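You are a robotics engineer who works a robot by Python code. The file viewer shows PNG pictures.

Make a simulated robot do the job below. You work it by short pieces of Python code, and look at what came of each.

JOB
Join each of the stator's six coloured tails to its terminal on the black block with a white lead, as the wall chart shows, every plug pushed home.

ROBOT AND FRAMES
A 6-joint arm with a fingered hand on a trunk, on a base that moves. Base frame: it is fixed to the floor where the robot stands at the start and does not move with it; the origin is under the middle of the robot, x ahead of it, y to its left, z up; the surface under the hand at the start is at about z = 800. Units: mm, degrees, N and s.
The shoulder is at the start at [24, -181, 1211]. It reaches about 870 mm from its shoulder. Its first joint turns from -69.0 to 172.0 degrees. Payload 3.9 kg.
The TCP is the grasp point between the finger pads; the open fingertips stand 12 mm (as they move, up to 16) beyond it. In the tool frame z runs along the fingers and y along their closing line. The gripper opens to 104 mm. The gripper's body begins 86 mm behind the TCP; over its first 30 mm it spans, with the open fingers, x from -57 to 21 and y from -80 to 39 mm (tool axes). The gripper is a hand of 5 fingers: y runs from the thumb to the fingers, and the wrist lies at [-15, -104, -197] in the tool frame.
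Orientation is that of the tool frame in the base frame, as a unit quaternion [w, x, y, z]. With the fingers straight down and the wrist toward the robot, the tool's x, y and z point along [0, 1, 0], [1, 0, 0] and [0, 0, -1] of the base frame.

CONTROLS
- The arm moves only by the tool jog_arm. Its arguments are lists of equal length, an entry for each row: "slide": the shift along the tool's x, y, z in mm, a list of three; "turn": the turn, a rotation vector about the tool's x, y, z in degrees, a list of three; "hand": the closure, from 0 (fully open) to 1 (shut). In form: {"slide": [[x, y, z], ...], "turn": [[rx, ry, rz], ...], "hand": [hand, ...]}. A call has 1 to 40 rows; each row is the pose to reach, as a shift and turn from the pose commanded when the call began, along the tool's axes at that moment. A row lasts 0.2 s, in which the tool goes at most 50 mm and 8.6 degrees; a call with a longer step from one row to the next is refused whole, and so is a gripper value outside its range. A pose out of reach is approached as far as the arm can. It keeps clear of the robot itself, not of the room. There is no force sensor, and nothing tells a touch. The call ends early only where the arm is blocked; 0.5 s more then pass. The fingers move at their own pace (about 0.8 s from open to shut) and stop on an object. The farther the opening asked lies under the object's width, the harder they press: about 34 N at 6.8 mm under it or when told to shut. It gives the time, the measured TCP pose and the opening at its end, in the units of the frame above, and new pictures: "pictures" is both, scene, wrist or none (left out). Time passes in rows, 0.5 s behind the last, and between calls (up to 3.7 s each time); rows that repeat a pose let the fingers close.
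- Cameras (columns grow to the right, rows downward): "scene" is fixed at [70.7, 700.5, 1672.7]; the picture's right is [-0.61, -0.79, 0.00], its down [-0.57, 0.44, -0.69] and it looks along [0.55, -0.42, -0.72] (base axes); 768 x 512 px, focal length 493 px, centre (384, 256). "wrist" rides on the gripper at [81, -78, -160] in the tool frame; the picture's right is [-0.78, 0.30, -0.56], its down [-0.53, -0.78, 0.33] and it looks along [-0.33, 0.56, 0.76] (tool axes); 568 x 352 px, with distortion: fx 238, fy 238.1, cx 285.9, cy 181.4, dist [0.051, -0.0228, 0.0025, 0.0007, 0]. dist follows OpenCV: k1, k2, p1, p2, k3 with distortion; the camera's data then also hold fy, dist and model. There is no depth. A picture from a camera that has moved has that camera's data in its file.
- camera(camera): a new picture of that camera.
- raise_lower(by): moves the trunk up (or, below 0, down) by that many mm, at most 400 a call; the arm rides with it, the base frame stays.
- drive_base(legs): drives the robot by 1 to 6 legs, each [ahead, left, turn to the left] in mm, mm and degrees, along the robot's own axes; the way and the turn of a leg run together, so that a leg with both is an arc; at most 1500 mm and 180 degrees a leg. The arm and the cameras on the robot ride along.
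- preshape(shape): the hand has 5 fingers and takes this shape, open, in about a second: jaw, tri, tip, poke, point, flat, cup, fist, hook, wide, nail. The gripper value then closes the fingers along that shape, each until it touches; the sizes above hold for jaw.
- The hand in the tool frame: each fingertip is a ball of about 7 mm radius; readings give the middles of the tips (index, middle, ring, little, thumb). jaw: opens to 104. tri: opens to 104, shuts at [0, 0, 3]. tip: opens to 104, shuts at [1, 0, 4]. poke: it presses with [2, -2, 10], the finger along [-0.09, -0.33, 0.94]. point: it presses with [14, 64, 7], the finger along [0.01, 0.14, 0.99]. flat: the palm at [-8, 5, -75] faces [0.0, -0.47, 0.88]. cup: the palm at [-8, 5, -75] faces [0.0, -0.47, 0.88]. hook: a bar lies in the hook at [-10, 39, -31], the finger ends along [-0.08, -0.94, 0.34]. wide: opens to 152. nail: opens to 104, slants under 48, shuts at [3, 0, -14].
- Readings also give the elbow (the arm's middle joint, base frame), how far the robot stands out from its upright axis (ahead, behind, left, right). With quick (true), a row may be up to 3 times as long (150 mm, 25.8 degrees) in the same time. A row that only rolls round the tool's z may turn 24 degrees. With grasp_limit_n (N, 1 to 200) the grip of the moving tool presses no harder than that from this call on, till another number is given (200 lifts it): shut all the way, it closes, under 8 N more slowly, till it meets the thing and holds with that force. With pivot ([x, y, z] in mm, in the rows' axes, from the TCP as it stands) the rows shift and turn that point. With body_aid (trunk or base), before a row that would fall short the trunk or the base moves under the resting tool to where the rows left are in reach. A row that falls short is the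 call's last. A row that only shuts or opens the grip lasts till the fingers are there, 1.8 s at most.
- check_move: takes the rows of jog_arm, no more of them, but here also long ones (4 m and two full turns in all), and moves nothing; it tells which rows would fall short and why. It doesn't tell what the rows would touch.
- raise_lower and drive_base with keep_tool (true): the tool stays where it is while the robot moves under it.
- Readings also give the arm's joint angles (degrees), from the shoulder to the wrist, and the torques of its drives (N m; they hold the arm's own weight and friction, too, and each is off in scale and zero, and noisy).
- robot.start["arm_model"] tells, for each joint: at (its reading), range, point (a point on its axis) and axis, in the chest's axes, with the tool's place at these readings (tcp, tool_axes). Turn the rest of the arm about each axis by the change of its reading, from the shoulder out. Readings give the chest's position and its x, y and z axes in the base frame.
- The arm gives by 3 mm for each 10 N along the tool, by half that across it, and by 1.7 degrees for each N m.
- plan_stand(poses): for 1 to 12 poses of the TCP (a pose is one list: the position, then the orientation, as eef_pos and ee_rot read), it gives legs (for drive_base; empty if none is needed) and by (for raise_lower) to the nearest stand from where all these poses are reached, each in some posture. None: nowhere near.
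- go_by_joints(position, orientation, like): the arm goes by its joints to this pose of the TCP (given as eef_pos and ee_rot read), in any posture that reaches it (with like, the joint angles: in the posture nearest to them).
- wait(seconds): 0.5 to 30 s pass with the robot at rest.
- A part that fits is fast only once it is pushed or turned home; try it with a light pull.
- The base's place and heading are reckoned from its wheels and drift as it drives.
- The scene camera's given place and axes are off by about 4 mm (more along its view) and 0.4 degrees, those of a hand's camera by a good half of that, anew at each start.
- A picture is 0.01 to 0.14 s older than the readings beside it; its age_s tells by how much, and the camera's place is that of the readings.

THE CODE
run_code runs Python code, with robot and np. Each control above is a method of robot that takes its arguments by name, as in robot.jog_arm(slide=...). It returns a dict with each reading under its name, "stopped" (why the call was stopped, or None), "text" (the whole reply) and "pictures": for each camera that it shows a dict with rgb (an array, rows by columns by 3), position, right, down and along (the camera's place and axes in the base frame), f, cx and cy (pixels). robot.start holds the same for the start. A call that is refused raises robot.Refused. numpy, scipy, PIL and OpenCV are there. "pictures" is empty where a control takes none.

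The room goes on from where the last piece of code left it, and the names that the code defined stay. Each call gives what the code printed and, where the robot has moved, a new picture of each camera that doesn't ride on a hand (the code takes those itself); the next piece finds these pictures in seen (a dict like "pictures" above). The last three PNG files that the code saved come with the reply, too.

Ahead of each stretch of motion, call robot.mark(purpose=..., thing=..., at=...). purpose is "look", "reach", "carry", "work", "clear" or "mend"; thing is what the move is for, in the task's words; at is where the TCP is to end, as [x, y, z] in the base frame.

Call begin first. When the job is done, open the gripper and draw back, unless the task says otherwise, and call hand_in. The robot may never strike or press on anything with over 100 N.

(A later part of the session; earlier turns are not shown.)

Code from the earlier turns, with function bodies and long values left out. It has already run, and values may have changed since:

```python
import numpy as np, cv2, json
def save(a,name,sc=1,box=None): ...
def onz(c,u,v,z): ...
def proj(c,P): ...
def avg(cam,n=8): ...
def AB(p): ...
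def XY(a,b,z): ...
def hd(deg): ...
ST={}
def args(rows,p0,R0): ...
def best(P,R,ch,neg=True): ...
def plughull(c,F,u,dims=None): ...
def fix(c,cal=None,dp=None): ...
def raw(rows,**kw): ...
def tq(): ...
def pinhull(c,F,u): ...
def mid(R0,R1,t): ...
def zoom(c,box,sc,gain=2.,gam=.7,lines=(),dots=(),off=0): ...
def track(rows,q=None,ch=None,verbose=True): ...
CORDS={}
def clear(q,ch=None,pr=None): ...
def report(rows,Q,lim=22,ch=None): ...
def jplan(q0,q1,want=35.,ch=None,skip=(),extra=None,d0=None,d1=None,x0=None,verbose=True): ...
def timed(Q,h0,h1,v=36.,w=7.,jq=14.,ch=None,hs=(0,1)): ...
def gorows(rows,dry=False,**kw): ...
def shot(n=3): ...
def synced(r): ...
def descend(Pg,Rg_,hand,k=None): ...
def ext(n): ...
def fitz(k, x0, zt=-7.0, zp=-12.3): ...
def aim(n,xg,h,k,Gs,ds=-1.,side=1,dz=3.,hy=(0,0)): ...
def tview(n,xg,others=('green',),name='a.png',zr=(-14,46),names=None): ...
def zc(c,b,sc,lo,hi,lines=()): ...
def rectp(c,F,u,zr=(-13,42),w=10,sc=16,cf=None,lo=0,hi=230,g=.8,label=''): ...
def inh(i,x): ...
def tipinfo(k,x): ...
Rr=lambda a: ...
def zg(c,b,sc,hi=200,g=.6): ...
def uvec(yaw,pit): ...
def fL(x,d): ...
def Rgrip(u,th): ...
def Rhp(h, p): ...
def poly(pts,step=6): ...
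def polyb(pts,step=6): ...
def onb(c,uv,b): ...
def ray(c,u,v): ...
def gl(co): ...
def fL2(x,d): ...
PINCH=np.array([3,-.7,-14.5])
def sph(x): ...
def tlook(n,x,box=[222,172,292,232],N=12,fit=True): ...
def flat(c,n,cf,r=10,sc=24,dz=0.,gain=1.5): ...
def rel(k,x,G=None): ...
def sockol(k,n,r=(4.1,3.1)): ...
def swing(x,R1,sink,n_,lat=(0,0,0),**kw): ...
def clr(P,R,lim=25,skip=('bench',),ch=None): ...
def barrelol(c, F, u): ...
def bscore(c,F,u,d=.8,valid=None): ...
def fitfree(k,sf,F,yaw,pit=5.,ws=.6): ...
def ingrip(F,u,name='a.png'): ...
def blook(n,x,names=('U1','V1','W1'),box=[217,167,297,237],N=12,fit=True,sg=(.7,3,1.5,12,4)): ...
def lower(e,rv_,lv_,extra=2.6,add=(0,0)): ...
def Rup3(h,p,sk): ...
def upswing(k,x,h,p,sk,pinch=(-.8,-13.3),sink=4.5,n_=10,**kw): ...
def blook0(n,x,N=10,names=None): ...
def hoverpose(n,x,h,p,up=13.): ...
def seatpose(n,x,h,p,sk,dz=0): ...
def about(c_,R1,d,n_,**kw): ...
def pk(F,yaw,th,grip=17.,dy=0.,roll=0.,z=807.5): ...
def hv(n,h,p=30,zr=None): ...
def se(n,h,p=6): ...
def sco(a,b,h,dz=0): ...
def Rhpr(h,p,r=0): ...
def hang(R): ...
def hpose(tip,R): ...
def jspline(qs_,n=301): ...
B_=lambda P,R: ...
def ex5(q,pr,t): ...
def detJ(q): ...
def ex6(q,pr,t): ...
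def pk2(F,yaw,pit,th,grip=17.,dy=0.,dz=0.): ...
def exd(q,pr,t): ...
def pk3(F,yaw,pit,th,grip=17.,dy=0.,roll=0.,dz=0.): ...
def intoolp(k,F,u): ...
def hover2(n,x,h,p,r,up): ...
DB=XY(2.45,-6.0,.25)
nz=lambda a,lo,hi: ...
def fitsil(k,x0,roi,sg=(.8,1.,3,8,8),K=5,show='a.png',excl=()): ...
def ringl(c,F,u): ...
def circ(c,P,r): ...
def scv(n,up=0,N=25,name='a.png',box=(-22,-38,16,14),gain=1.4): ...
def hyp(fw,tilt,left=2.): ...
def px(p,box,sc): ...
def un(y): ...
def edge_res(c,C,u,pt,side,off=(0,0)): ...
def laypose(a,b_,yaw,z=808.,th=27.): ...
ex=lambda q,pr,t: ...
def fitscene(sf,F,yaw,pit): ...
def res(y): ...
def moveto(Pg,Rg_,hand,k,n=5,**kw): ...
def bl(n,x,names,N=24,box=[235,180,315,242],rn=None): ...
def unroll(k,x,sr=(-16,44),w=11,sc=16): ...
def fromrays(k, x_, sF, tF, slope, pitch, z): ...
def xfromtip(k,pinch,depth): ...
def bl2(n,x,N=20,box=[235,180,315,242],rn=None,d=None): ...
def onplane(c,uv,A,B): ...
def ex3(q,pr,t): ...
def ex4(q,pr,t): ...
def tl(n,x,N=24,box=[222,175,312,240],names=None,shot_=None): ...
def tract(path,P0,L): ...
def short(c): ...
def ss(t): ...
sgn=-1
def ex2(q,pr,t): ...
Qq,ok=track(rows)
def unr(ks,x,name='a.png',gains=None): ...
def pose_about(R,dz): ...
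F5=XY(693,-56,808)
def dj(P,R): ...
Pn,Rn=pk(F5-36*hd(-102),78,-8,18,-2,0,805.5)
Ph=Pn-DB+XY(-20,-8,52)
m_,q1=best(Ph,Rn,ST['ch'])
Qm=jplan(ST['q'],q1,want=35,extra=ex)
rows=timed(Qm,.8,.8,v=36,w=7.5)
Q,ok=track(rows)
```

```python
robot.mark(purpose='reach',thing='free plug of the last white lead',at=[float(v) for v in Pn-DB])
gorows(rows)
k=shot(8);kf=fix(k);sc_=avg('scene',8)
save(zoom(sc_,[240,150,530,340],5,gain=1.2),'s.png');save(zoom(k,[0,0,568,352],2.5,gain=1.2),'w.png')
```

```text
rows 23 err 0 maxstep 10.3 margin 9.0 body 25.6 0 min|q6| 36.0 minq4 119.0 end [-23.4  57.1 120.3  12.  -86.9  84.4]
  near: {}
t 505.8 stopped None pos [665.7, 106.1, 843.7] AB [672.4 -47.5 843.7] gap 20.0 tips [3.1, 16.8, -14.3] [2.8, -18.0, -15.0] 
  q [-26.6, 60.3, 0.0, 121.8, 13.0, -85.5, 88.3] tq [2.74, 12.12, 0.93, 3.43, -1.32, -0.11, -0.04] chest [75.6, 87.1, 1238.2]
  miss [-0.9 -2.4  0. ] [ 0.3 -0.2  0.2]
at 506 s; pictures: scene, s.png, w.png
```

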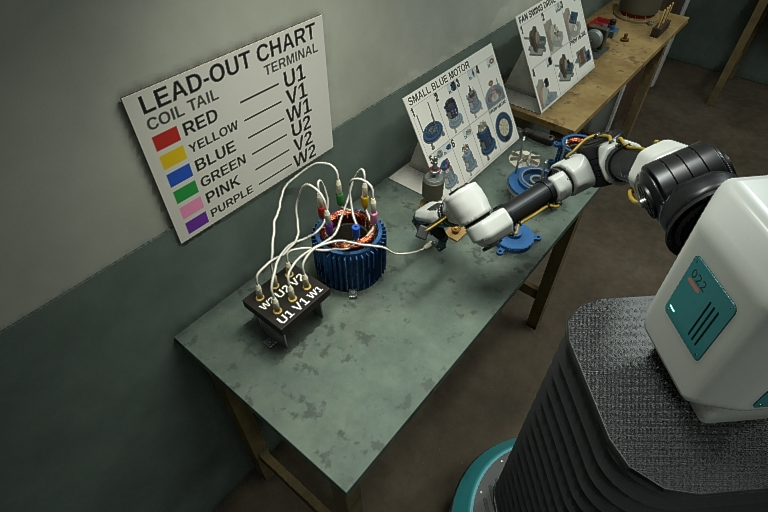

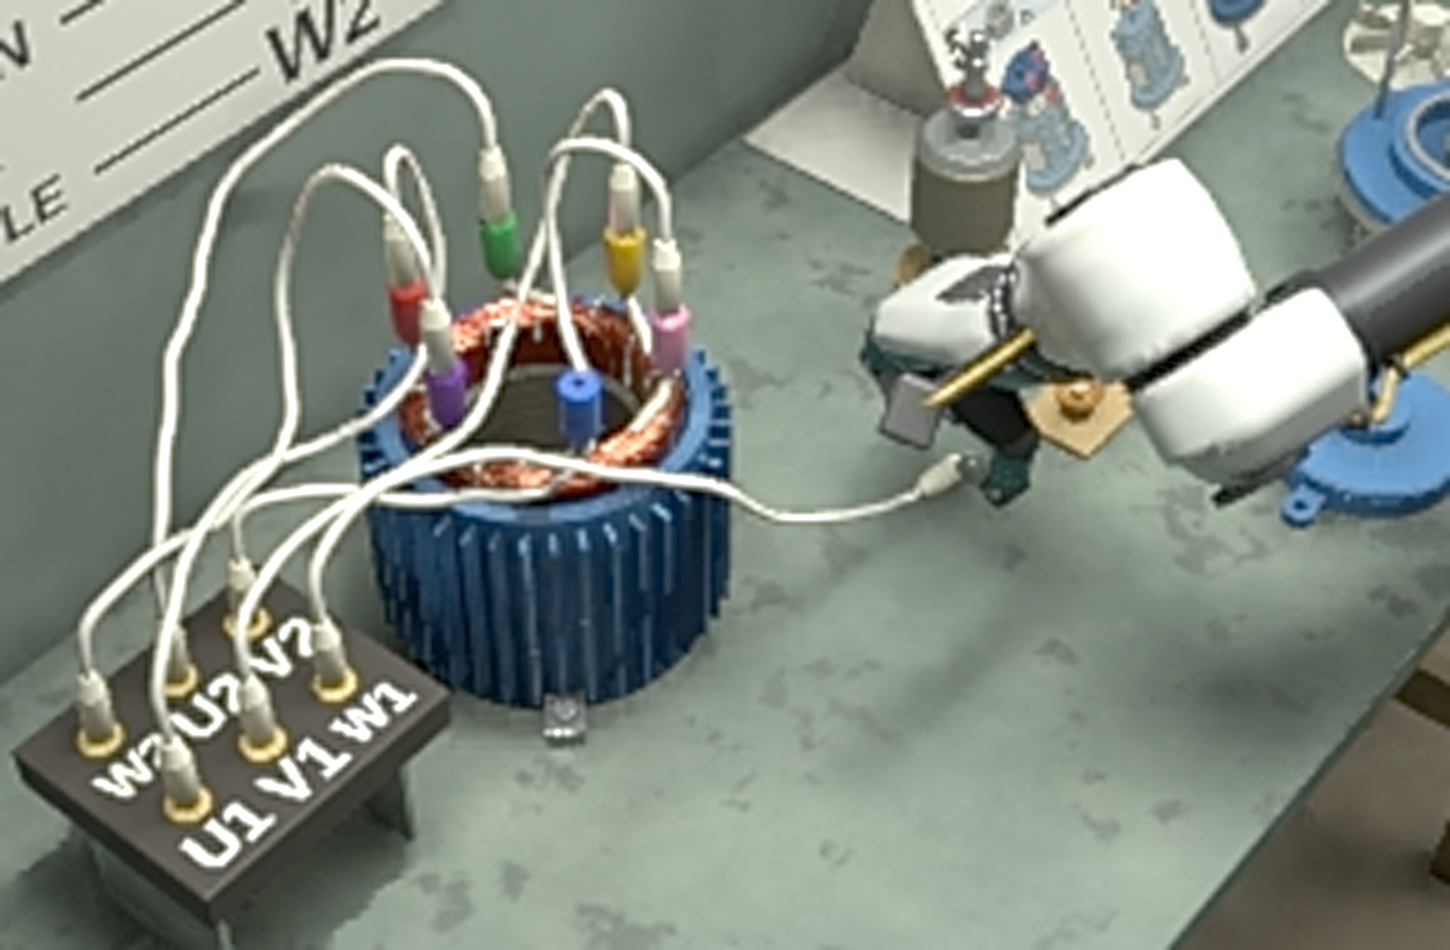

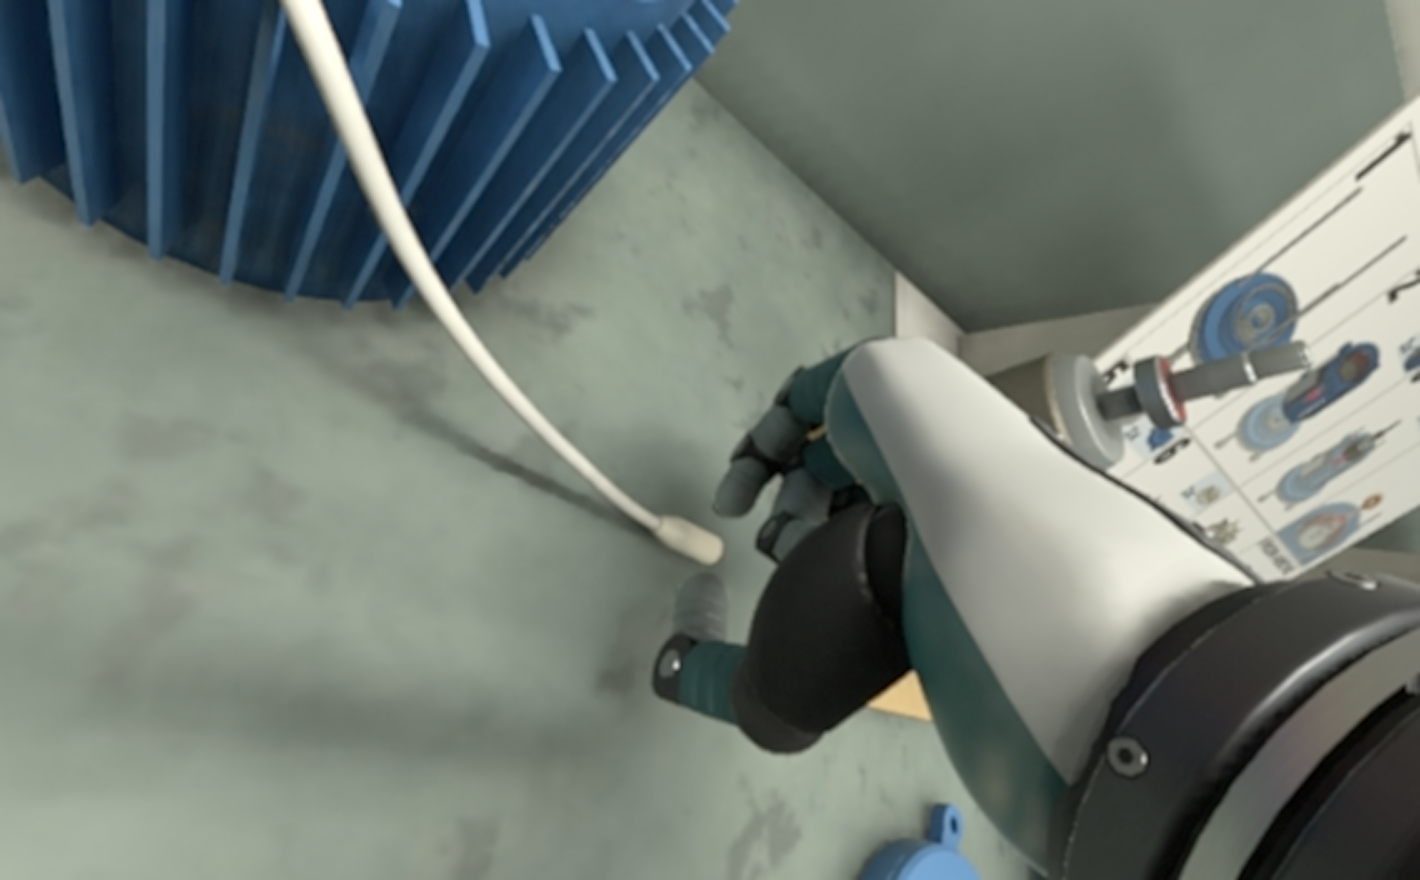

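```python
sfs=fix(sc_,dp=np.r_[-DB,0,0,0])
f0=onz(kf,*px([718,553],[0,0],2.5),808);t0_=onz(kf,*px([660,527],[0,0],2.5),814);print(AB(f0),AB(t0_))
d=AB(f0)-AB(t0_);yw=np.degrees(np.arctan2(d[1],d[0]))
F,u,yaw,pit=fitfree(k,sfs,f0,yw,12.)
save(np.vstack([zoom(k,[240,190,320,240],13,gain=1.2,lines=[plughull(kf,F,u),pinhull(kf,F,u)]),zoom(sc_,[410,232,450,257],26,gain=1.,lines=[plughull(sfs,F,u),pinhull(sfs,F,u)])]),'a.png')
# cord by two views
wp=np.array([px(p,[0,0],2.5) for p in((300,0),(345,110),(400,235),(460,330),(530,415),(600,480),(655,523))])
sp=np.array([px(p,[240,150],5) for p in((500,452),(560,462),(620,476),(690,482),(730,492),(760,510),(800,517),(860,514),(900,500),(920,490))])
sp=np.array([sp[i]+(sp[i+1]-sp[i])*t for i in range(len(sp)-1) for t in np.linspace(0,1,20)])
for w_ in wp:
    o,d=ray(kf,*w_);d=d/np.linalg.norm(d);S=np.arange(40,320,.5);P=o+S[:,None]*d;uv=proj(sfs,P);e_=np.min(np.linalg.norm(uv[:,None]-sp[None],axis=2),1);i=e_.argmin();print(AB(P[i]).round(),e_[i].round(2))
```

```text
[690.5 -83.2 808. ] [689.7 -48.8 814. ]
F [690.9 -79.1 807.5] yaw -85.7 pitch 18.6 scene shift [-2.5  1.9] 87.0
[710.  90. 908.] 0.13
[704.  80. 899.] 0.11
[702.  66. 880.] 0.11
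[699.  47. 863.] 0.08
[696.  20. 843.] 0.17
[699. -21. 813.] 0.08
[695. -54. 801.] 0.05
at 506 s; pictures: a.png
```

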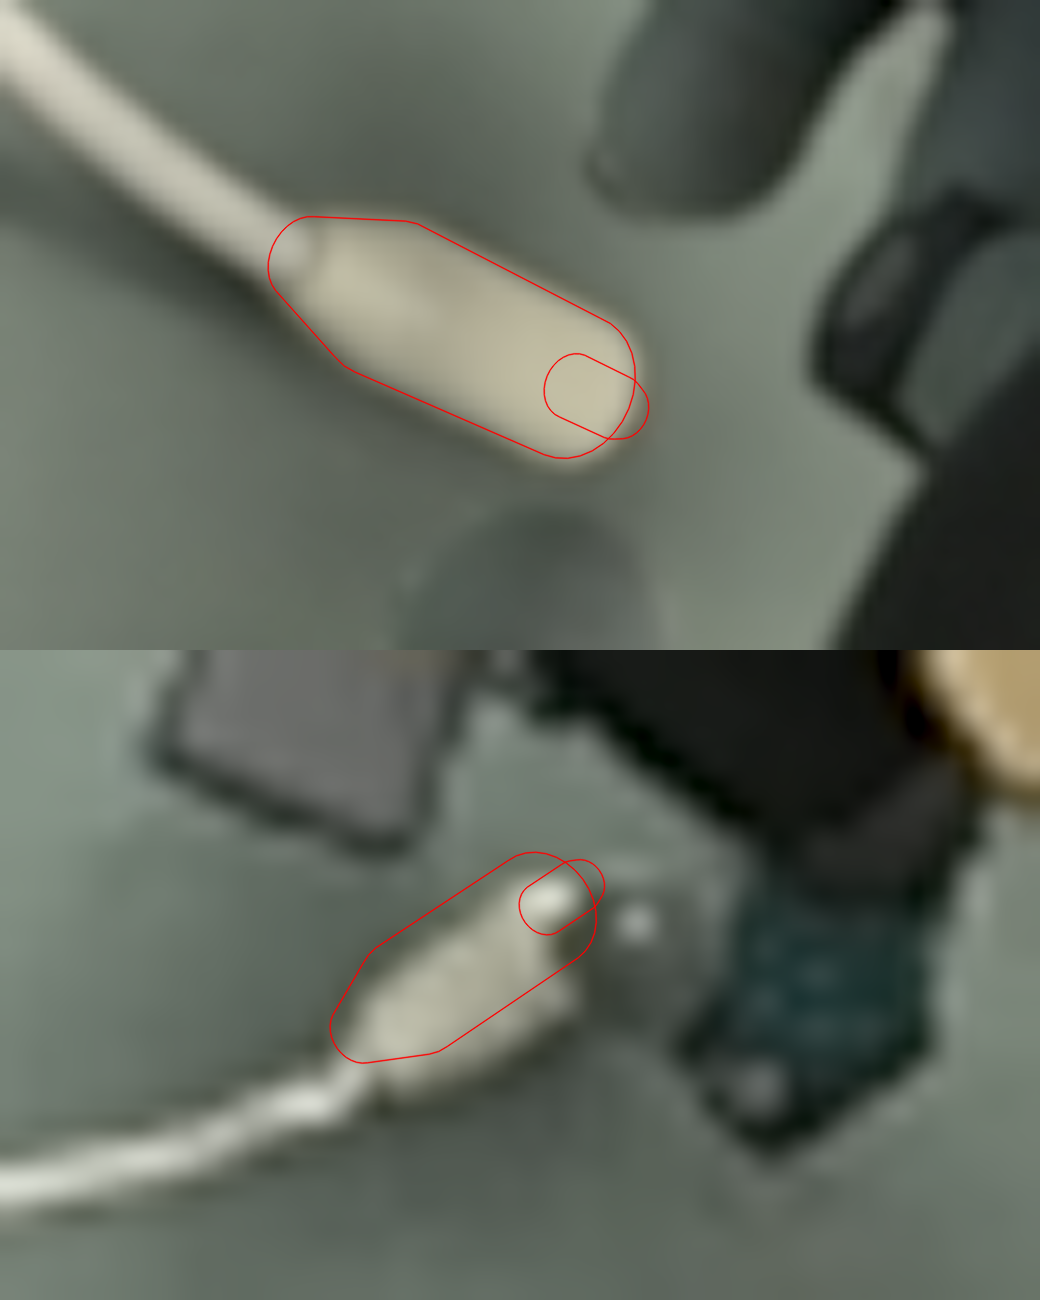

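```python
CORDS['L5']=polyb([(763,262,937),(760,250,975),(745,200,985),(730,150,960),(715,110,925),(712,86,908),(704,60,880),(699,14,843),(695,-25,822)])
Gp=F-17*u;print(AB(Gp))
def natp(G,H,th,z):
    R=Rgrip(hd(H+90),th);return np.array([G[0],G[1],z])-R@PINCH,R
for H in(-8,-2):
    for th in(-8,-12):
        P,R=natp(Gp,H,th,808);print(H,th,dj(P,R),short(clr(P+DB,R,lim=25,skip=())))
for a_,b_,yw_ in((598,-38,-132),(610,-45,-126),(590,-25,-136),(620,-50,-122)):
    Ft=XY(a_,b_,808);out=[]
    for th in(0,6):
        P,R=pk(Ft,yw_,th,18,0,0,807);out.append((short(clr(P+DB,R,lim=25,skip=('bench','cord L5'))),dj(P-22*R[:,2],R)))
    print(a_,b_,yw_,out,'place',[dj(*natp(Ft-17*hd(yw_),yw_+90-4,th,808)) for th in(-8,0)])
print(PINCH)
```

```text
[689.7 -63.1 813. ]
-8 -8 (32, -0.36) (33, 'bench:-2itip rotor:21cPIP parts:9cDIP')
-8 -12 (34, -0.45) (34, 'bench:-2itip rotor:23cPIP parts:13cDIP')
-2 -8 (32, -0.27) (32, 'bench:-2itip rotor:22cPIP parts:10cDIP')
-2 -12 (33, -0.37) (33, 'bench:-2itip rotor:24cPIP parts:13cDIP')
598 -38 -132 [((35, ''), (38, -0.42)), ((23, ''), (24, -0.59))] place [(5, -0.71), (12, -0.62)]
610 -45 -126 [((25, ''), (28, -0.54)), ((15, ''), (16, -0.67))] place [(10, -0.67), (16, -0.56)]
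590 -25 -136 [((40, ''), (42, -0.37)), ((28, ''), (29, -0.56))] place [(3, -0.76), (9, -0.68)]
620 -50 -122 [((19, ''), (21, -0.61)), ((10, ''), (10, -0.7))] place [(13, -0.64), (20, -0.52)]
[  3.   -0.7 -14.5]
at 506 s; pictures: none, as the robot has not moved
```

```python
Pg,Rg_=natp(Gp,-6,-9,809.)
robot.mark(purpose='reach',thing='free plug of the last white lead',at=[float(v) for v in Pg])
moveto(Pg,Rg_,.8,k,n=6)
k=shot(8);kf=fix(k);Ft=k['R'].T@(F-k['p']);ut=k['R'].T@u;print('axis at x=3',Ft+ut*(3-Ft[0])/ut[0],(Ft[0]-3)/ut[0])
save(zoom(k,[215,160,335,260],9,gain=1.5,lines=[plughull(kf,F,u),pinhull(kf,F,u)]),'a.png')
```

```text
rows 6 err 0 maxstep 5.1 margin 25.0 body 49.2 5 min|q6| 73.0 minq4 111.0 end [-24.4  52.2 110.6   7.4 -73.3  74.2]
  near: {'bench': (-2, 'itip', 5)}
t 507.2 stopped None pos [688.9, 89.7, 795.2] AB [691.3 -68.8 795.2] gap 20.0 tips [3.1, 16.8, -14.3] [2.8, -18.0, -15.0] 
  q [-26.5, 54.2, 0.0, 111.6, 7.8, -72.7, 76.5] tq [1.69, 11.9, 0.93, 3.67, -1.26, 0.24, 0.03] chest [75.5, 87.1, 1238.2]
  miss [ 0.4 -2.2  0.6] [-0.  -0.1  0.1]
F [-0.5 -1.1  1.4]
axis at x=3 [  3.   -1.6 -18.2] 17.816459932543395
at 507 s; pictures: scene, a.png
```

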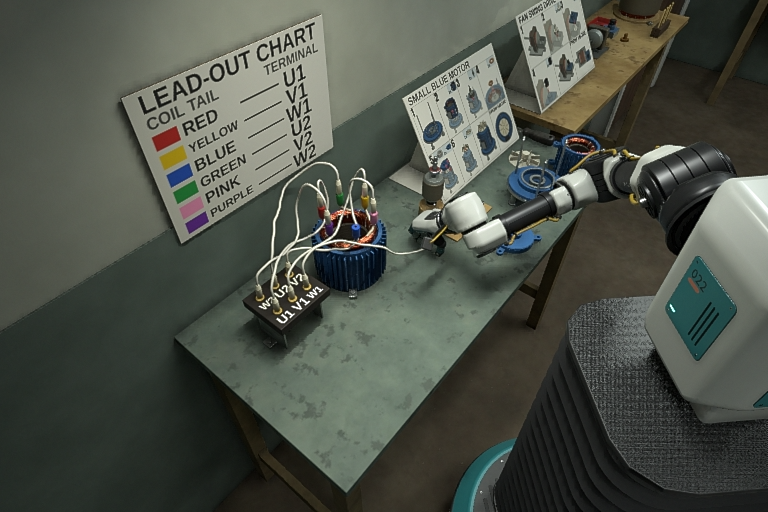

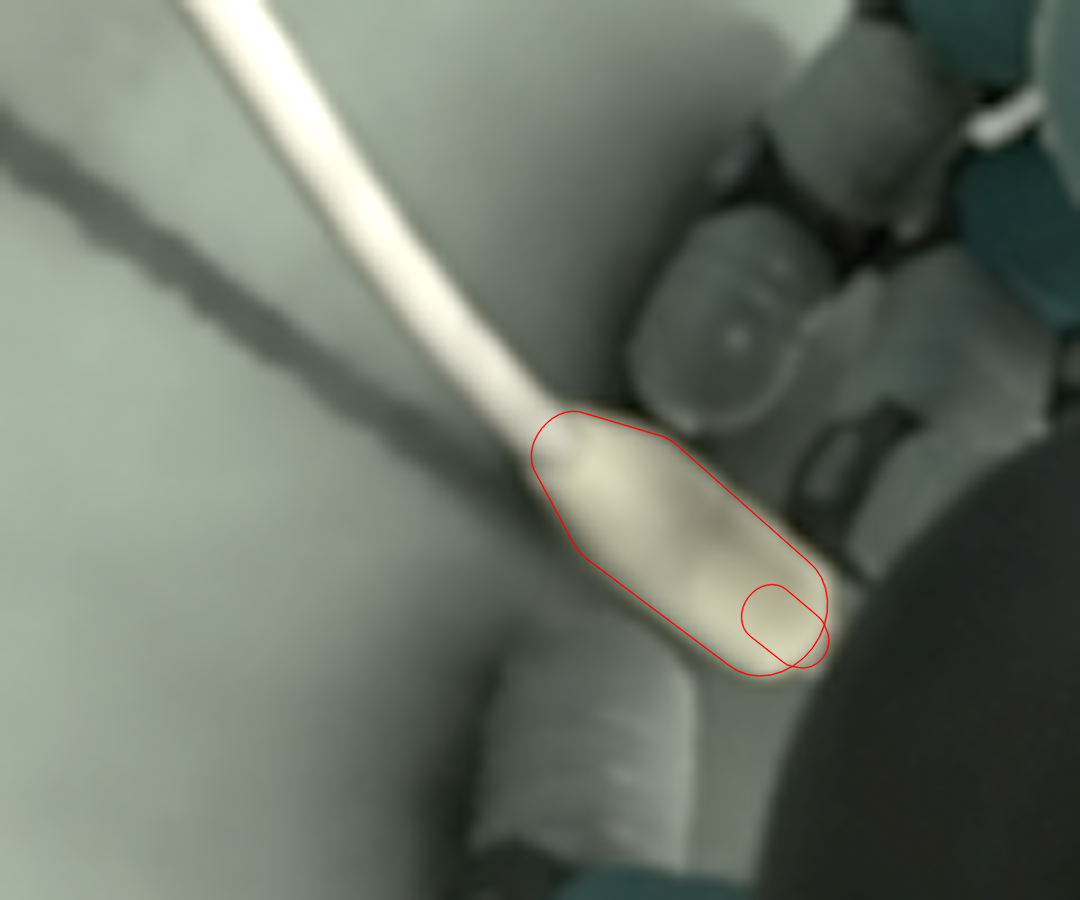

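```python
p0=ST['cp'].copy()
raw([(p0+XY(-.6,0,2.4),None,.84),(p0+XY(-.6,0,2.4),None,1.)],grasp_limit_n=6)
k=shot(8);kf=fix(k)
save(zoom(k,[215,160,335,260],9,gain=1.5,lines=[plughull(kf,F,u),pinhull(kf,F,u)]),'a.png')
G0=ST['cp']+ST['cR']@PINCH
Ft=XY(604,-42,808);G1=Ft-17*hd(-130)
n=9;rows=[]
for i in range(1,n+1):
    t=ss(i/n);G=G0+(G1-G0)*t+XY(0,10,0)*np.sin(np.pi*t);z=G0[2]+(810.5-G0[2])*t+9*np.sin(np.pi*i/n)**.7
    rows.append((*natp(G,-6+(-44+6)*t,-9+6*t,z),1.))
Q,ok=track(rows);report([(p+DB,R,h) for p,R,h in rows],Q,lim=25);print([round(detJ(q),2) for q in Q]);print(robot.check_move(**args(rows,ST['cp'],ST['cR']))['text'][:100])
```

```text
t 508.7 stopped None pos [686.5, 89.0, 797.3] AB [688.8 -68.9 797.3] gap 7.8 tips [2.6, 9.6, -14.1] [2.8, -13.2, -15.8] 
  q [-27.1, 55.1, 0.0, 112.3, 8.1, -72.8, 77.5] tq [2.63, 11.48, 0.52, 3.82, -1.21, 0.08, -0.03] chest [75.5, 87.1, 1238.2]
  miss [-1.5 -2.8  0.3] [-0.  -0.1  0.1]
rows 9 err 0 maxstep 5.8 margin 11.0 body 23.3 8 min|q6| 75.0 minq4 112.0 end [ -13.1   26.3  115.3  -11.8 -104.2   90.9]
  near: {'bench': (0, 'itip', 8), 'parts': (17, 'cDIP', 0), 'cord L5': (21, 'iDIP', 3)}
[np.float64(-0.35), np.float64(-0.38), np.float64(-0.43), np.float64(-0.49), np.float64(-0.53), np.float64(-0.56), np.float64(-0.58), np.float64(-0.6), np.float64(-0.62)]
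every row is in reach
fingertips at the last pose, as now bent (base frame): [[614.0, 104.0, 811.0],
at 509 s; pictures: scene, a.png
```

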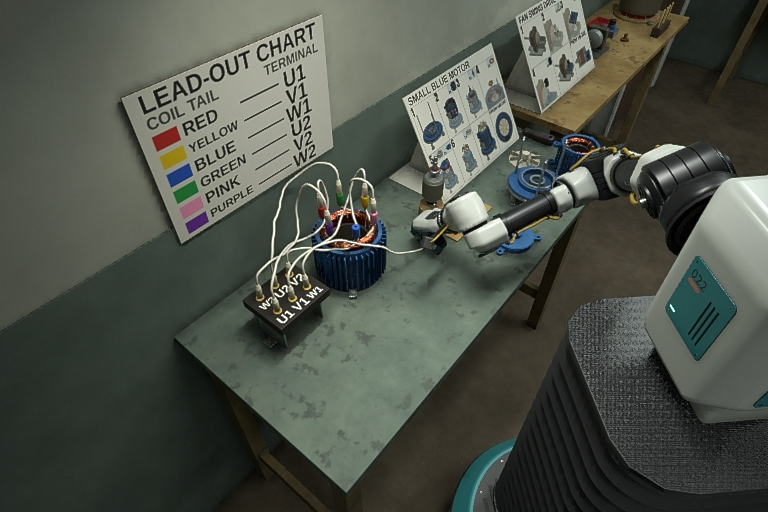

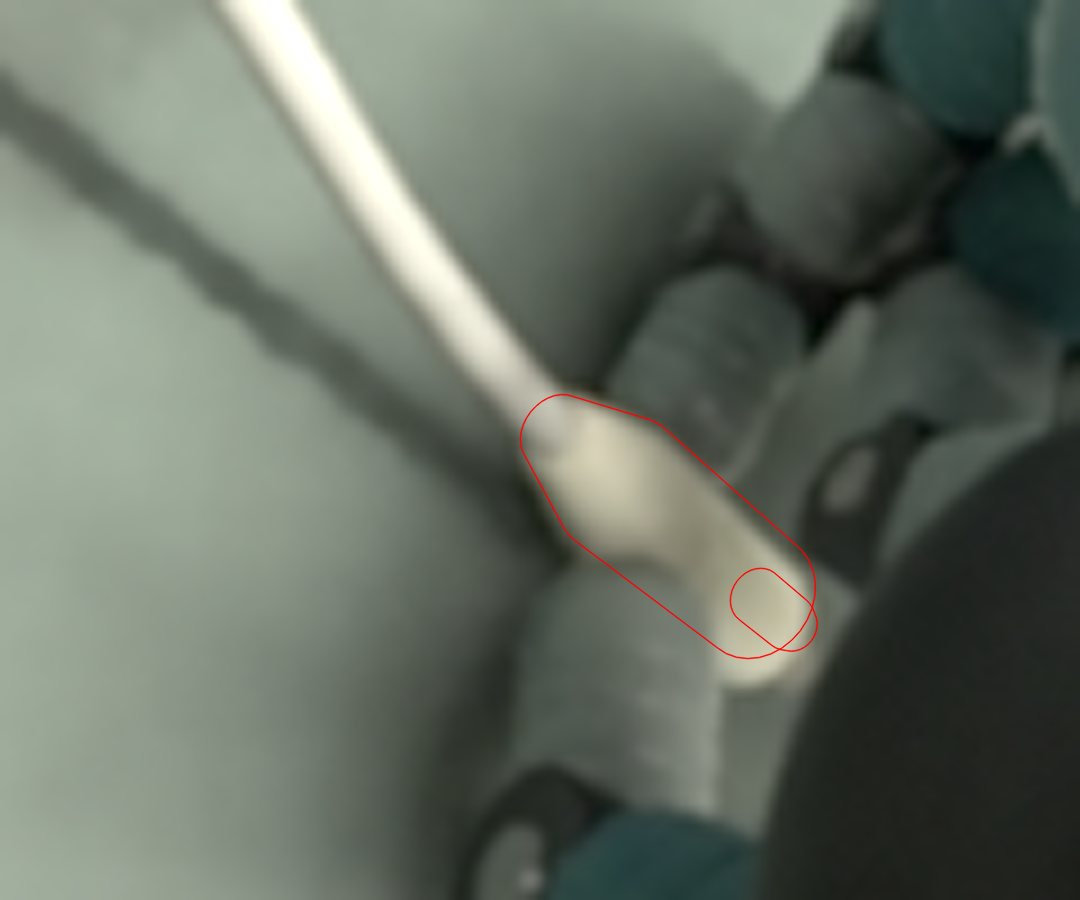

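```python
rows=[]
for i in range(1,n+1):
    t=ss(i/n);G=G0+(G1-G0)*t+XY(0,10,0)*np.sin(np.pi*t);z=G0[2]+(811.5-G0[2])*t+11*max(0,np.sin(np.pi*i/n))**.7
    rows.append((*natp(G,-6+(-43+6)*t,-9+6*t,z),1.))
robot.mark(purpose='carry',thing='free plug of the last white lead to open bench, where it can be gripped tip first',at=[float(v) for v in rows[-1][0]])
raw(rows)
k=shot(6)
save(zoom(k,[115,60,395,290],4,gain=1.3),'a.png')
```

```text
t 510.9 stopped None pos [604.4, 106.7, 798.0] AB [612.9 -33.1 798. ] gap 6.9 tips [4.3, 9.8, -13.3] [3.2, -13.1, -14.6] 
  q [-14.3, 27.4, 0.0, 116.8, -11.0, -104.2, 91.1] tq [2.68, 8.5, 0.82, 5.17, -1.18, -0.01, -0.02] chest [74.2, 88.9, 1238.0]
  miss [ 0.2 -0.8  0.8] [-0.1  0.1 -0. ]
at 511 s; pictures: scene, a.png
```

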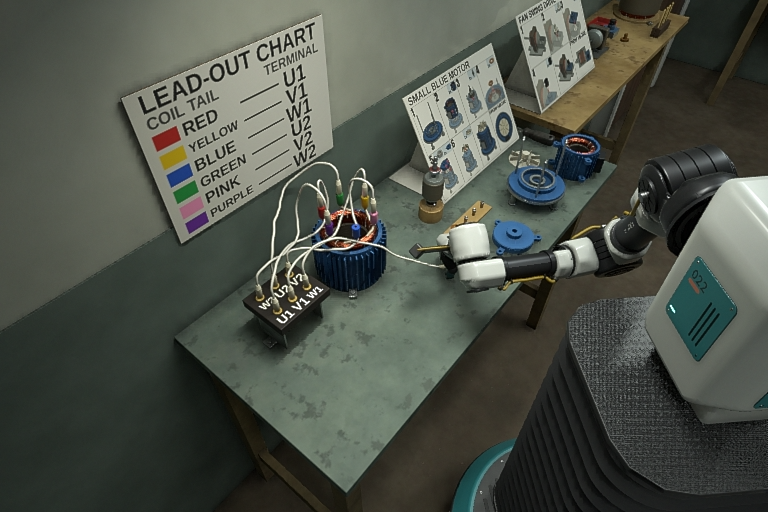

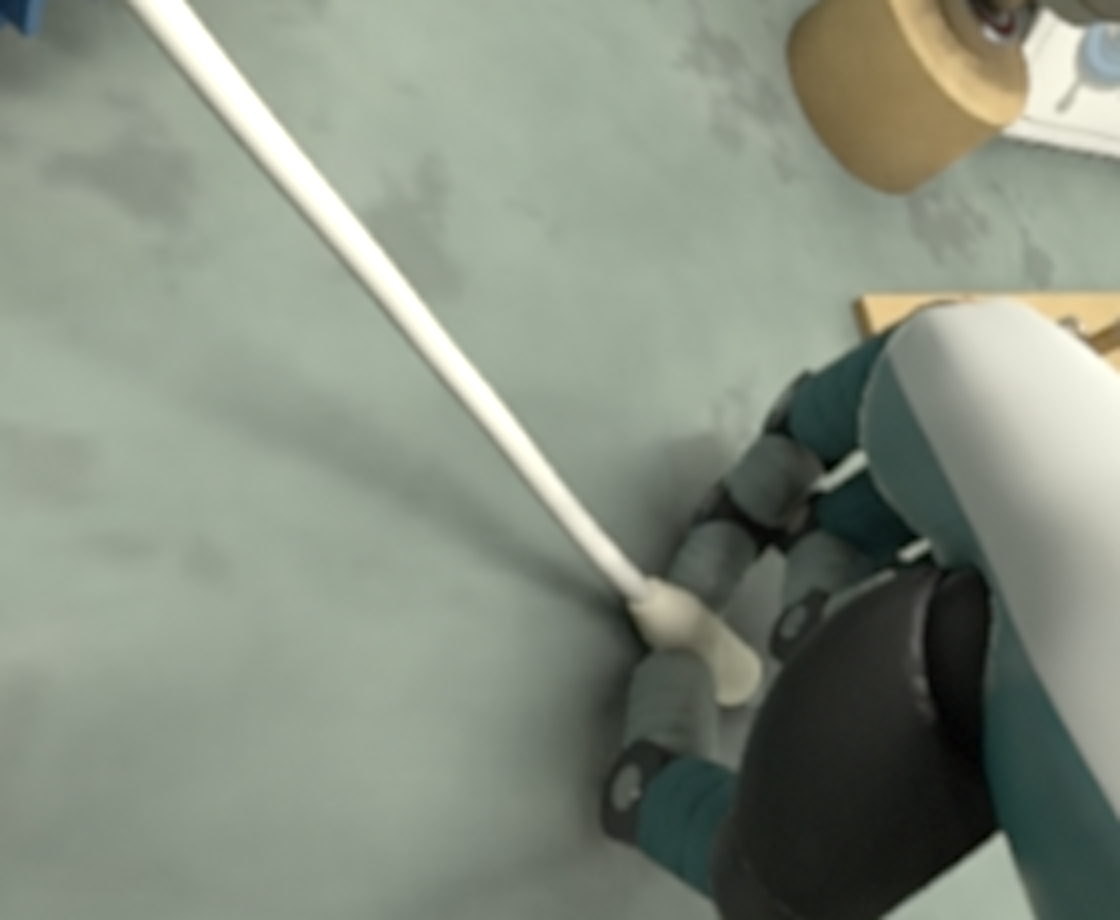

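```python
p0=ST['cp'].copy();R0=ST['cR'].copy()
R1=Rgrip(hd(-36+90),-3)
rows=[(p0,R0,.9),(p0+[0,0,2],R0,.8),(p0+[0,0,12],R0,.78),(p0+XY(-4,-4,28),mid(R0,R1,.5),.78),(p0+XY(-8,-8,40),R1,.8)]
Q,ok=track(rows);print([round(detJ(q),2) for q in Q])
robot.mark(purpose='clear',thing='free plug of the last white lead',at=[float(v) for v in rows[-1][0]])
raw(rows)
k=shot(8);kf=fix(k);sc_=avg('scene',8)
save(zoom(sc_,[240,150,530,340],5,gain=1.2),'s.png');save(zoom(k,[0,0,568,352],2.5,gain=1.2),'w.png')
```

```text
rows 5 err 0 maxstep 4.9 margin 9.0 body 24.3 0 min|q6| 104.0 minq4 116.0 end [ -20.4   37.7  126.5   -2.4 -105.5   93.2]
[np.float64(-0.6), np.float64(-0.59), np.float64(-0.55), np.float64(-0.43), np.float64(-0.32)]
t 512.6 stopped None pos [596.9, 94.8, 838.4] AB [602.9 -43.  838.4] gap 21.0 tips [3.1, 17.9, -13.1] [1.4, -17.9, -15.6] 
  q [-21.6, 38.2, 0.0, 127.8, -2.2, -105.8, 94.3] tq [1.96, 9.1, 0.5, 4.73, -1.11, 0.03, 0.02] chest [74.3, 88.7, 1238.0]
  miss [-1.3 -3.1  1.2] [ 0.1 -0.1 -0.2]
at 513 s; pictures: scene, s.png, w.png
```

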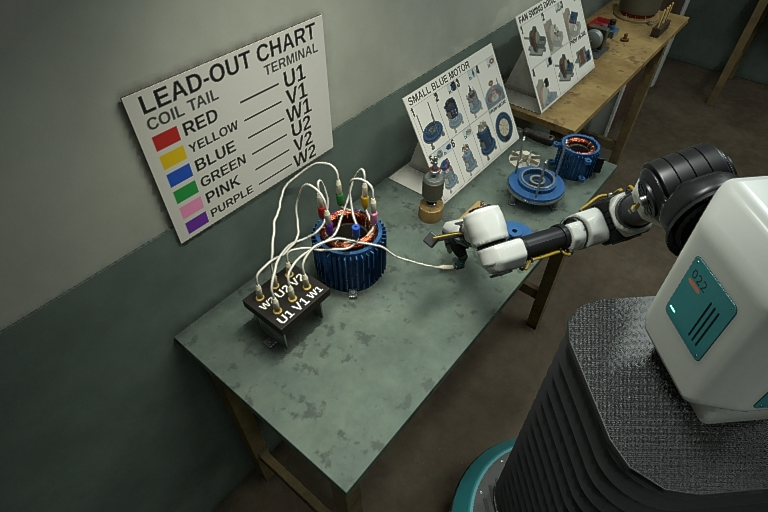

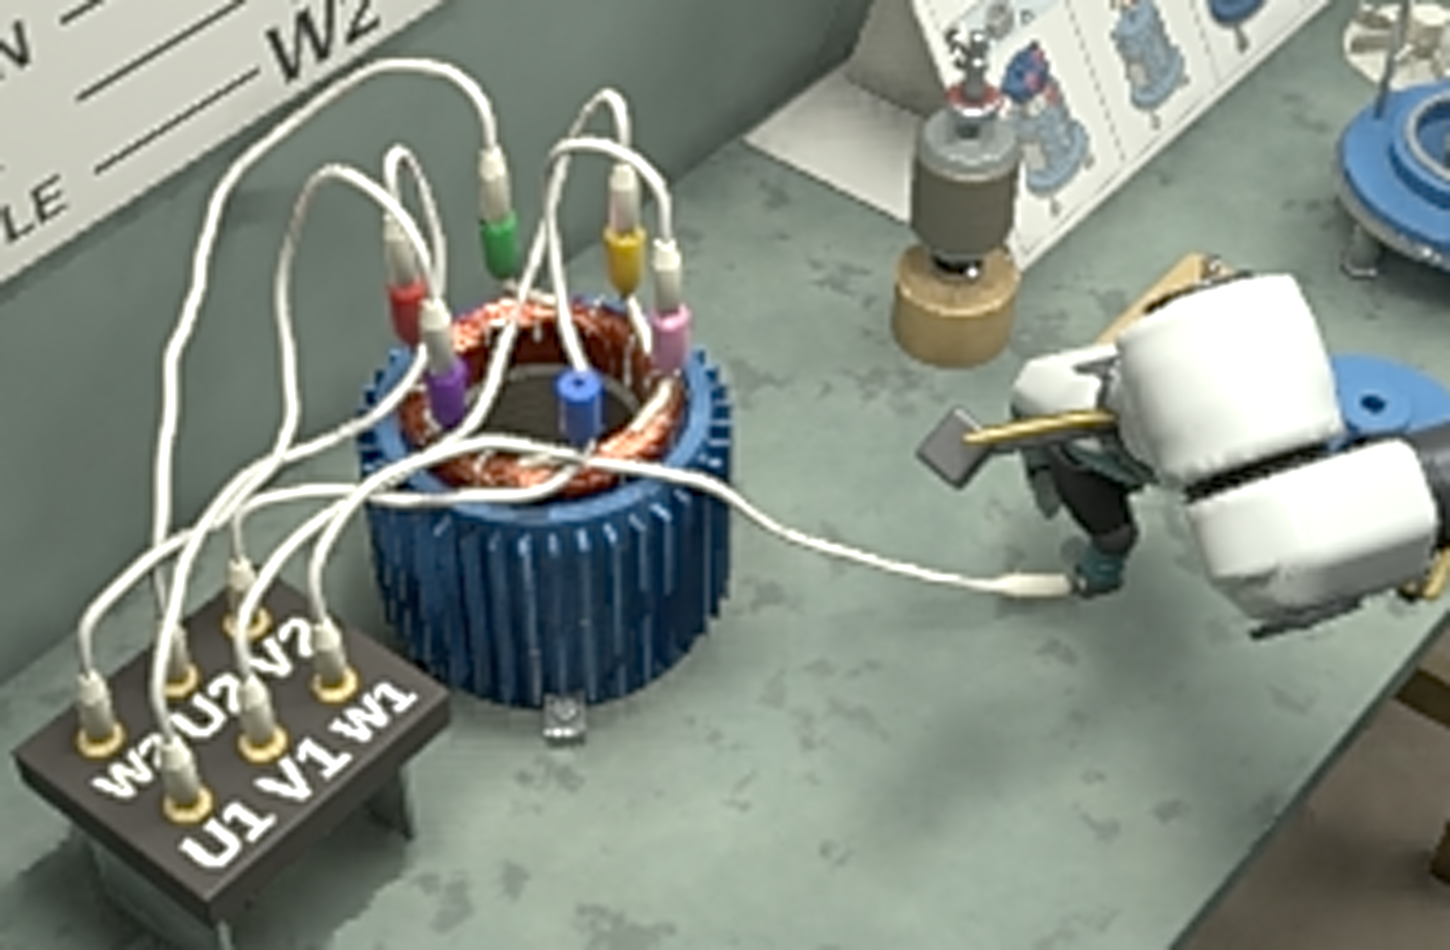

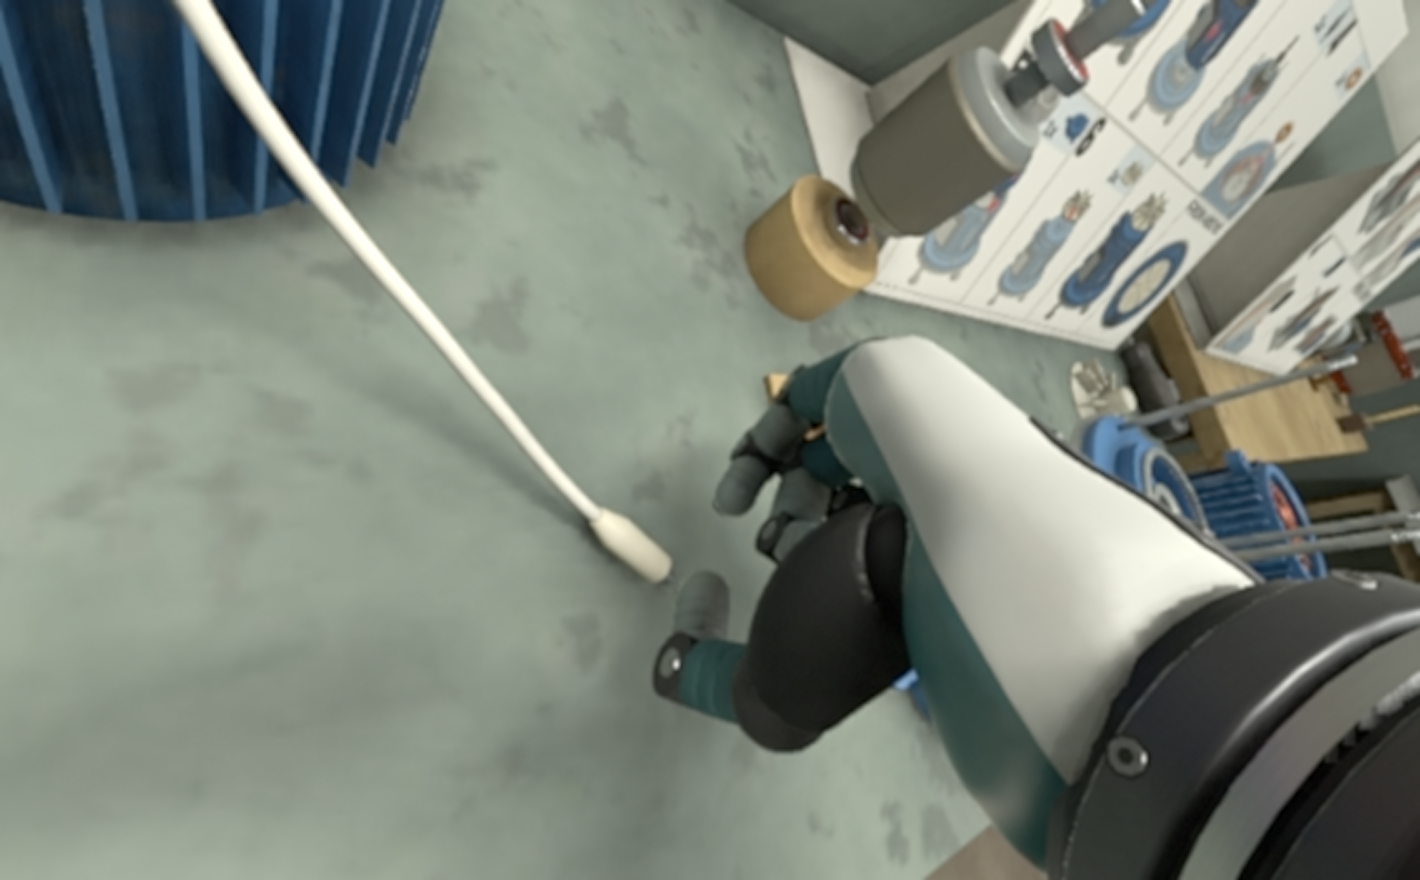

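```python
sfs=fix(sc_,dp=np.r_[-DB,0,0,0])
f0=onz(kf,*px([660,570],[0,0],2.5),808);t0_=onz(kf,*px([597,517],[0,0],2.5),816);print(AB(f0),AB(t0_))
d=AB(f0)-AB(t0_);yw=np.degrees(np.arctan2(d[1],d[0]))
F,u,yaw,pit=fitfree(k,sfs,f0,yw,15.)
save(np.vstack([zoom(k,[215,190,295,240],13,gain=1.2,lines=[plughull(kf,F,u),pinhull(kf,F,u)]),zoom(sc_,[425,254,465,279],26,gain=1.,lines=[plughull(sfs,F,u),pinhull(sfs,F,u)])]),'a.png')
wp=np.array([px(p,[0,0],2.5) for p in((190,0),(255,105),(325,200),(400,290),(470,370),(540,455),(590,510))])
sp=np.array([px(p,[240,150],5) for p in((500,440),(560,452),(620,466),(690,477),(730,493),(780,530),(830,548),(880,566),(940,578),(1000,586))])
sp=np.array([sp[i]+(sp[i+1]-sp[i])*t for i in range(len(sp)-1) for t in np.linspace(0,1,20)])
sf2=fix(sc_,dp=np.r_[-DB+XY(-2.3,2.3,0),0,0,0]);cp_=[]
for w_ in wp:
    o,d=ray(kf,*w_);d=d/np.linalg.norm(d);S=np.arange(40,320,.5);P=o+S[:,None]*d;uv=proj(sf2,P);e_=np.min(np.linalg.norm(uv[:,None]-sp[None],axis=2),1);i=e_.argmin();print(AB(P[i]).round(),e_[i].round(2));cp_.append(AB(P[i]+DB))
```

```text
[604.2 -45.1 808. ] [624.3 -19.1 816. ]
F [605.3 -45.4 807.1] yaw -123.2 pitch 20.4 scene shift [-3.1  2.7] 110.3
[701.  79. 893.] 0.23
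[696.  70. 880.] 0.21
[691.  58. 862.] 0.07
[682.  41. 845.] 0.21
[671.  19. 825.] 0.26
[649.  -6. 808.] 0.31
[630. -26. 798.] 0.14
at 513 s; pictures: a.png
```

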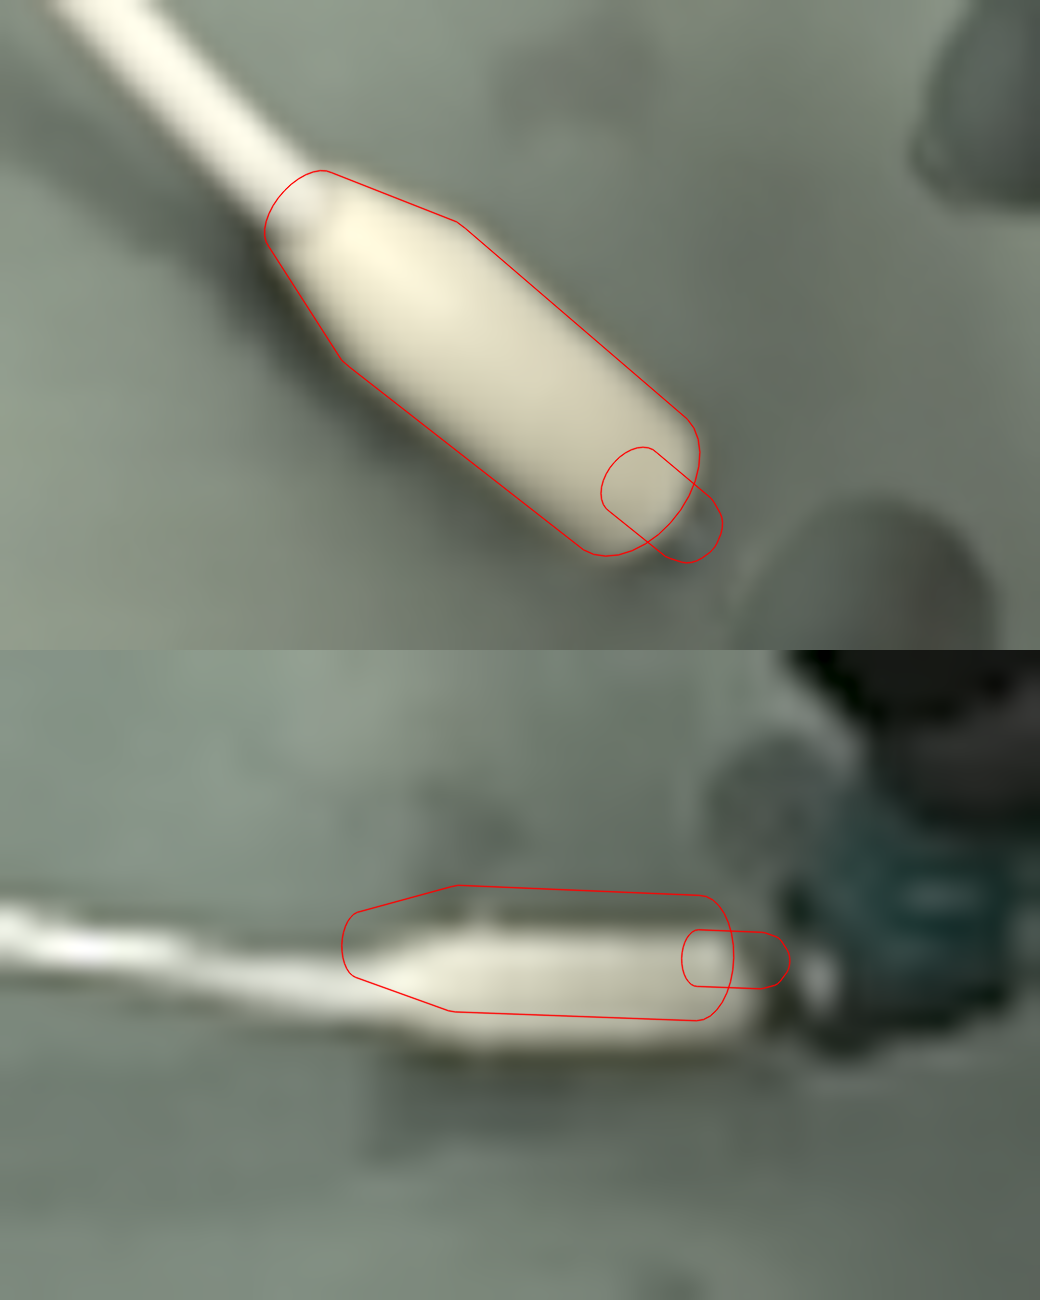

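```python
CORDS['L5']=polyb([(763,262,937),(760,250,975),(745,200,985),(730,150,962),(715,110,930),(703,75,900),(690,50,868),(670,20,843),(648,-3,828),(628,-22,819)])
def pk2(F,u,yaw,th,grip=18.,dy=0.,dz=0.):
    G=F-grip*u;R=Rgrip(hd(yaw+dy),th);return G+[0,0,dz]-R@PINCH,R
Pg,Rg_=pk2(F,u,yaw,-3,18,0,-2);Ph=Pg-26*Rg_[:,2]
print(short(clr(Pg+DB,Rg_,lim=25,skip=())),short(clr(Ph+DB,Rg_,lim=25)),dj(Pg,Rg_),dj(Ph,Rg_))
m_,q1=best(Ph,Rg_,ST['ch']);print(ST['q'],q1)
def ex3(q,pr,t):
    return [150*max(0,.12-sgn*detJ(q)),.5*max(0,min(850,836+40*min(t,1-t))-(pr[0]+pr[1]@np.array([3,0,-14.]))[2])]
Qm=jplan(ST['q'],q1,want=25,extra=ex3)
rows=timed(Qm,.8,.8,v=36,w=8,jq=15)
Q,ok=track(rows);print(robot.check_move(**args(rows,ST['cp'],ST['cR']))['text'][:100])
for r_,q in list(zip(rows,Q))[::2]:print(AB(r_[0]+r_[1]@np.array([3,0,-14.])).round(),round(detJ(q),2),q.round(),{k_:(round(v[0]),v[1]) for k_,v in clear(q,None,(r_[0]+DB,r_[1])).items() if v[0]<25})
```

```text
(30, 'bench:1itip cord L5:5cDIP') (-99, None) (30, -0.56) (35, -0.41)
[ -21.6   38.2  127.8   -2.2 -105.8   94.3] [ -13.9   73.7   97.7  109.2  -79.7 -104. ]
via [ 2.  9. 16. -2. -7. -1.  8.  5. 14. -0.  1. -1.] cost 0.9
rows 28 err 0 maxstep 10.5 margin 9.0 body 35.6 0 min|q6| 80.0 minq4 98.0 end [ -13.9   73.7   97.7  109.2  -79.7 -104. ]
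would fall short: row 26 (row 26: the arm can't take that pose from this posture; short by 4.0 mm an
[602. -38. 854.] -0.29 [ -22.   39.  128.   -2. -106.   93.] {}
[602. -32. 857.] -0.26 [ -21.   42.  129.    4. -105.   83.] {}
[600. -27. 861.] -0.22 [ -20.   45.  129.   10. -105.   70.] {}
[599. -24. 865.] -0.2 [ -19.   49.  129.   17. -104.   57.] {}
[597. -22. 867.] -0.18 [ -18.   52.  129.   25. -102.   44.] {'cord L5': (25, 'iDIP')}
[596. -21. 869.] -0.18 [ -16.   55.  128.   32. -101.   31.] {'cord L5': (24, 'iDIP')}
[596. -22. 869.] -0.18 [-15.  57. 127.  40. -99.  17.] {}
[596. -23. 869.] -0.2 [-14.  60. 125.  48. -97.   3.] {}
[597. -25. 866.] -0.22 [-13.  62. 123.  56. -94. -12.] {'cord L5': (24, 'cPIP')}
[599. -26. 862.] -0.25 [-13.  65. 120.  66. -92. -28.] {'cord L5': (25, 'cPIP')}
[600. -27. 857.] -0.29 [-12.  67. 116.  75. -89. -46.] {}
[603. -28. 850.] -0.33 [-12.  69. 111.  86. -86. -64.] {}
[607. -29. 843.] -0.37 [-13.  72. 105.  98. -82. -85.] {}
[613. -32. 838.] -0.4 [ -14.   73.   99.  108.  -80. -102.] {'cord L5': (25, 'itip')}
at 513 s; pictures: scene
```

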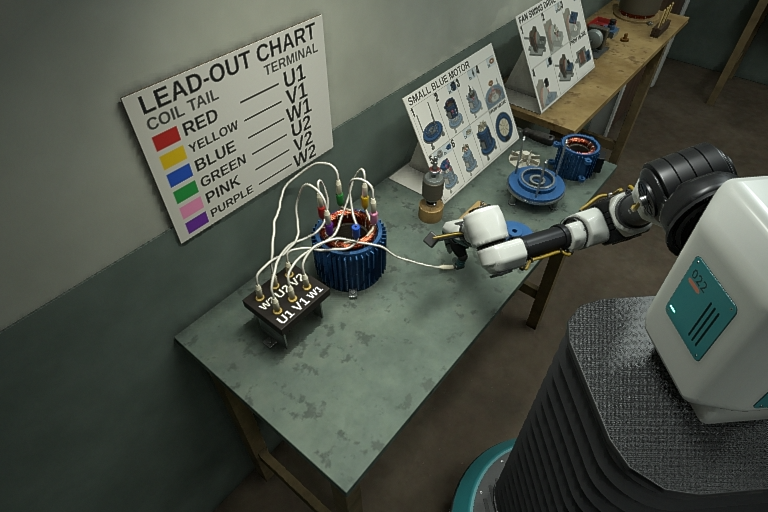

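```python
print(robot.check_move(**args(rows,ST['cp'],ST['cR']))['text'][:500])
for th in(0,3,6):
  for dy in(0,-6):
    Pg,Rg_=pk2(F,u,yaw,th,18,dy,-2);Ph=Pg-24*Rg_[:,2]
    m_,q1=best(Ph,Rg_,ST['ch']);m2,qg=best(Pg,Rg_,ST['ch'])
    Qt=Qm+np.linspace(0,1,len(Qm))[:,None]*(q1-Qm[-1])
    rr=timed(Qt,.8,.8,v=36,w=8,jq=15)+[(Pg,Rg_,.8),(Pg+[0,0,-3],Rg_,.8)]
    print(th,dy,m_,q1.round(),qg.round(),short(clr(Pg+DB,Rg_,lim=25)),robot.check_move(**args(rr,ST['cp'],ST['cR']))['text'][:120].split('\n')[0])
```

```text
would fall short: row 26 (row 26: the arm can't take that pose from this posture; short by 4.0 mm and 344.0 degrees; another posture of the arm reaches the last pose; with body_aid the robot looks for a place from which the rows are in reach)
fingertips at the last pose, as now bent (base frame): [[587.0, 112.0, 838.0], [611.0, 114.0, 874.0], [620.0, 127.0, 882.0], [624.0, 138.0, 889.0], [622.0, 100.0, 840.0]]
0 0 28 [  -9.   69.   96.  104.  -87. -100.] [  -7.   63.   93.   98.  -90. -102.] (25, 'cord L5:4cDIP') would fall short: row 27 (row 27: the arm can't take that pose from this posture; short by 2.0 mm and 338.0 degrees; ano
0 -6 35 [-13.  73.  97. 108. -79. -97.] [-10.  66.  94. 102. -83. -98.] (32, 'cord L5:2cDIP') every row is in reach
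3 0 21 [ -5.  65.  95. 100. -93. -97.] [ -3.  60.  92.  95. -95. -99.] (20, 'cord L5:3cDIP') would fall short: row 27 (row 27: the arm can't take that pose from this posture; short by 3.0 mm and 331.0 degrees; ano
3 -6 28 [ -9.  68.  96. 104. -86. -94.] [ -7.  63.  93.  99. -89. -96.] (26, 'cord L5:1cDIP') every row is in reach
6 0 15 [ -1.  61.  93.  97. -99. -95.] [  -0.   57.   91.   92. -100.  -97.] (15, 'cord L5:2cDIP') would fall short: row 27 (row 27: the arm can't take that pose from this posture; short by 3.0 mm and 327.0 degrees; ano
6 -6 22 [ -4.  64.  94. 100. -93. -91.] [ -3.  60.  91.  96. -94. -94.] (20, 'cord L5:0cDIP') every row is in reach
at 513 s; pictures: scene
```

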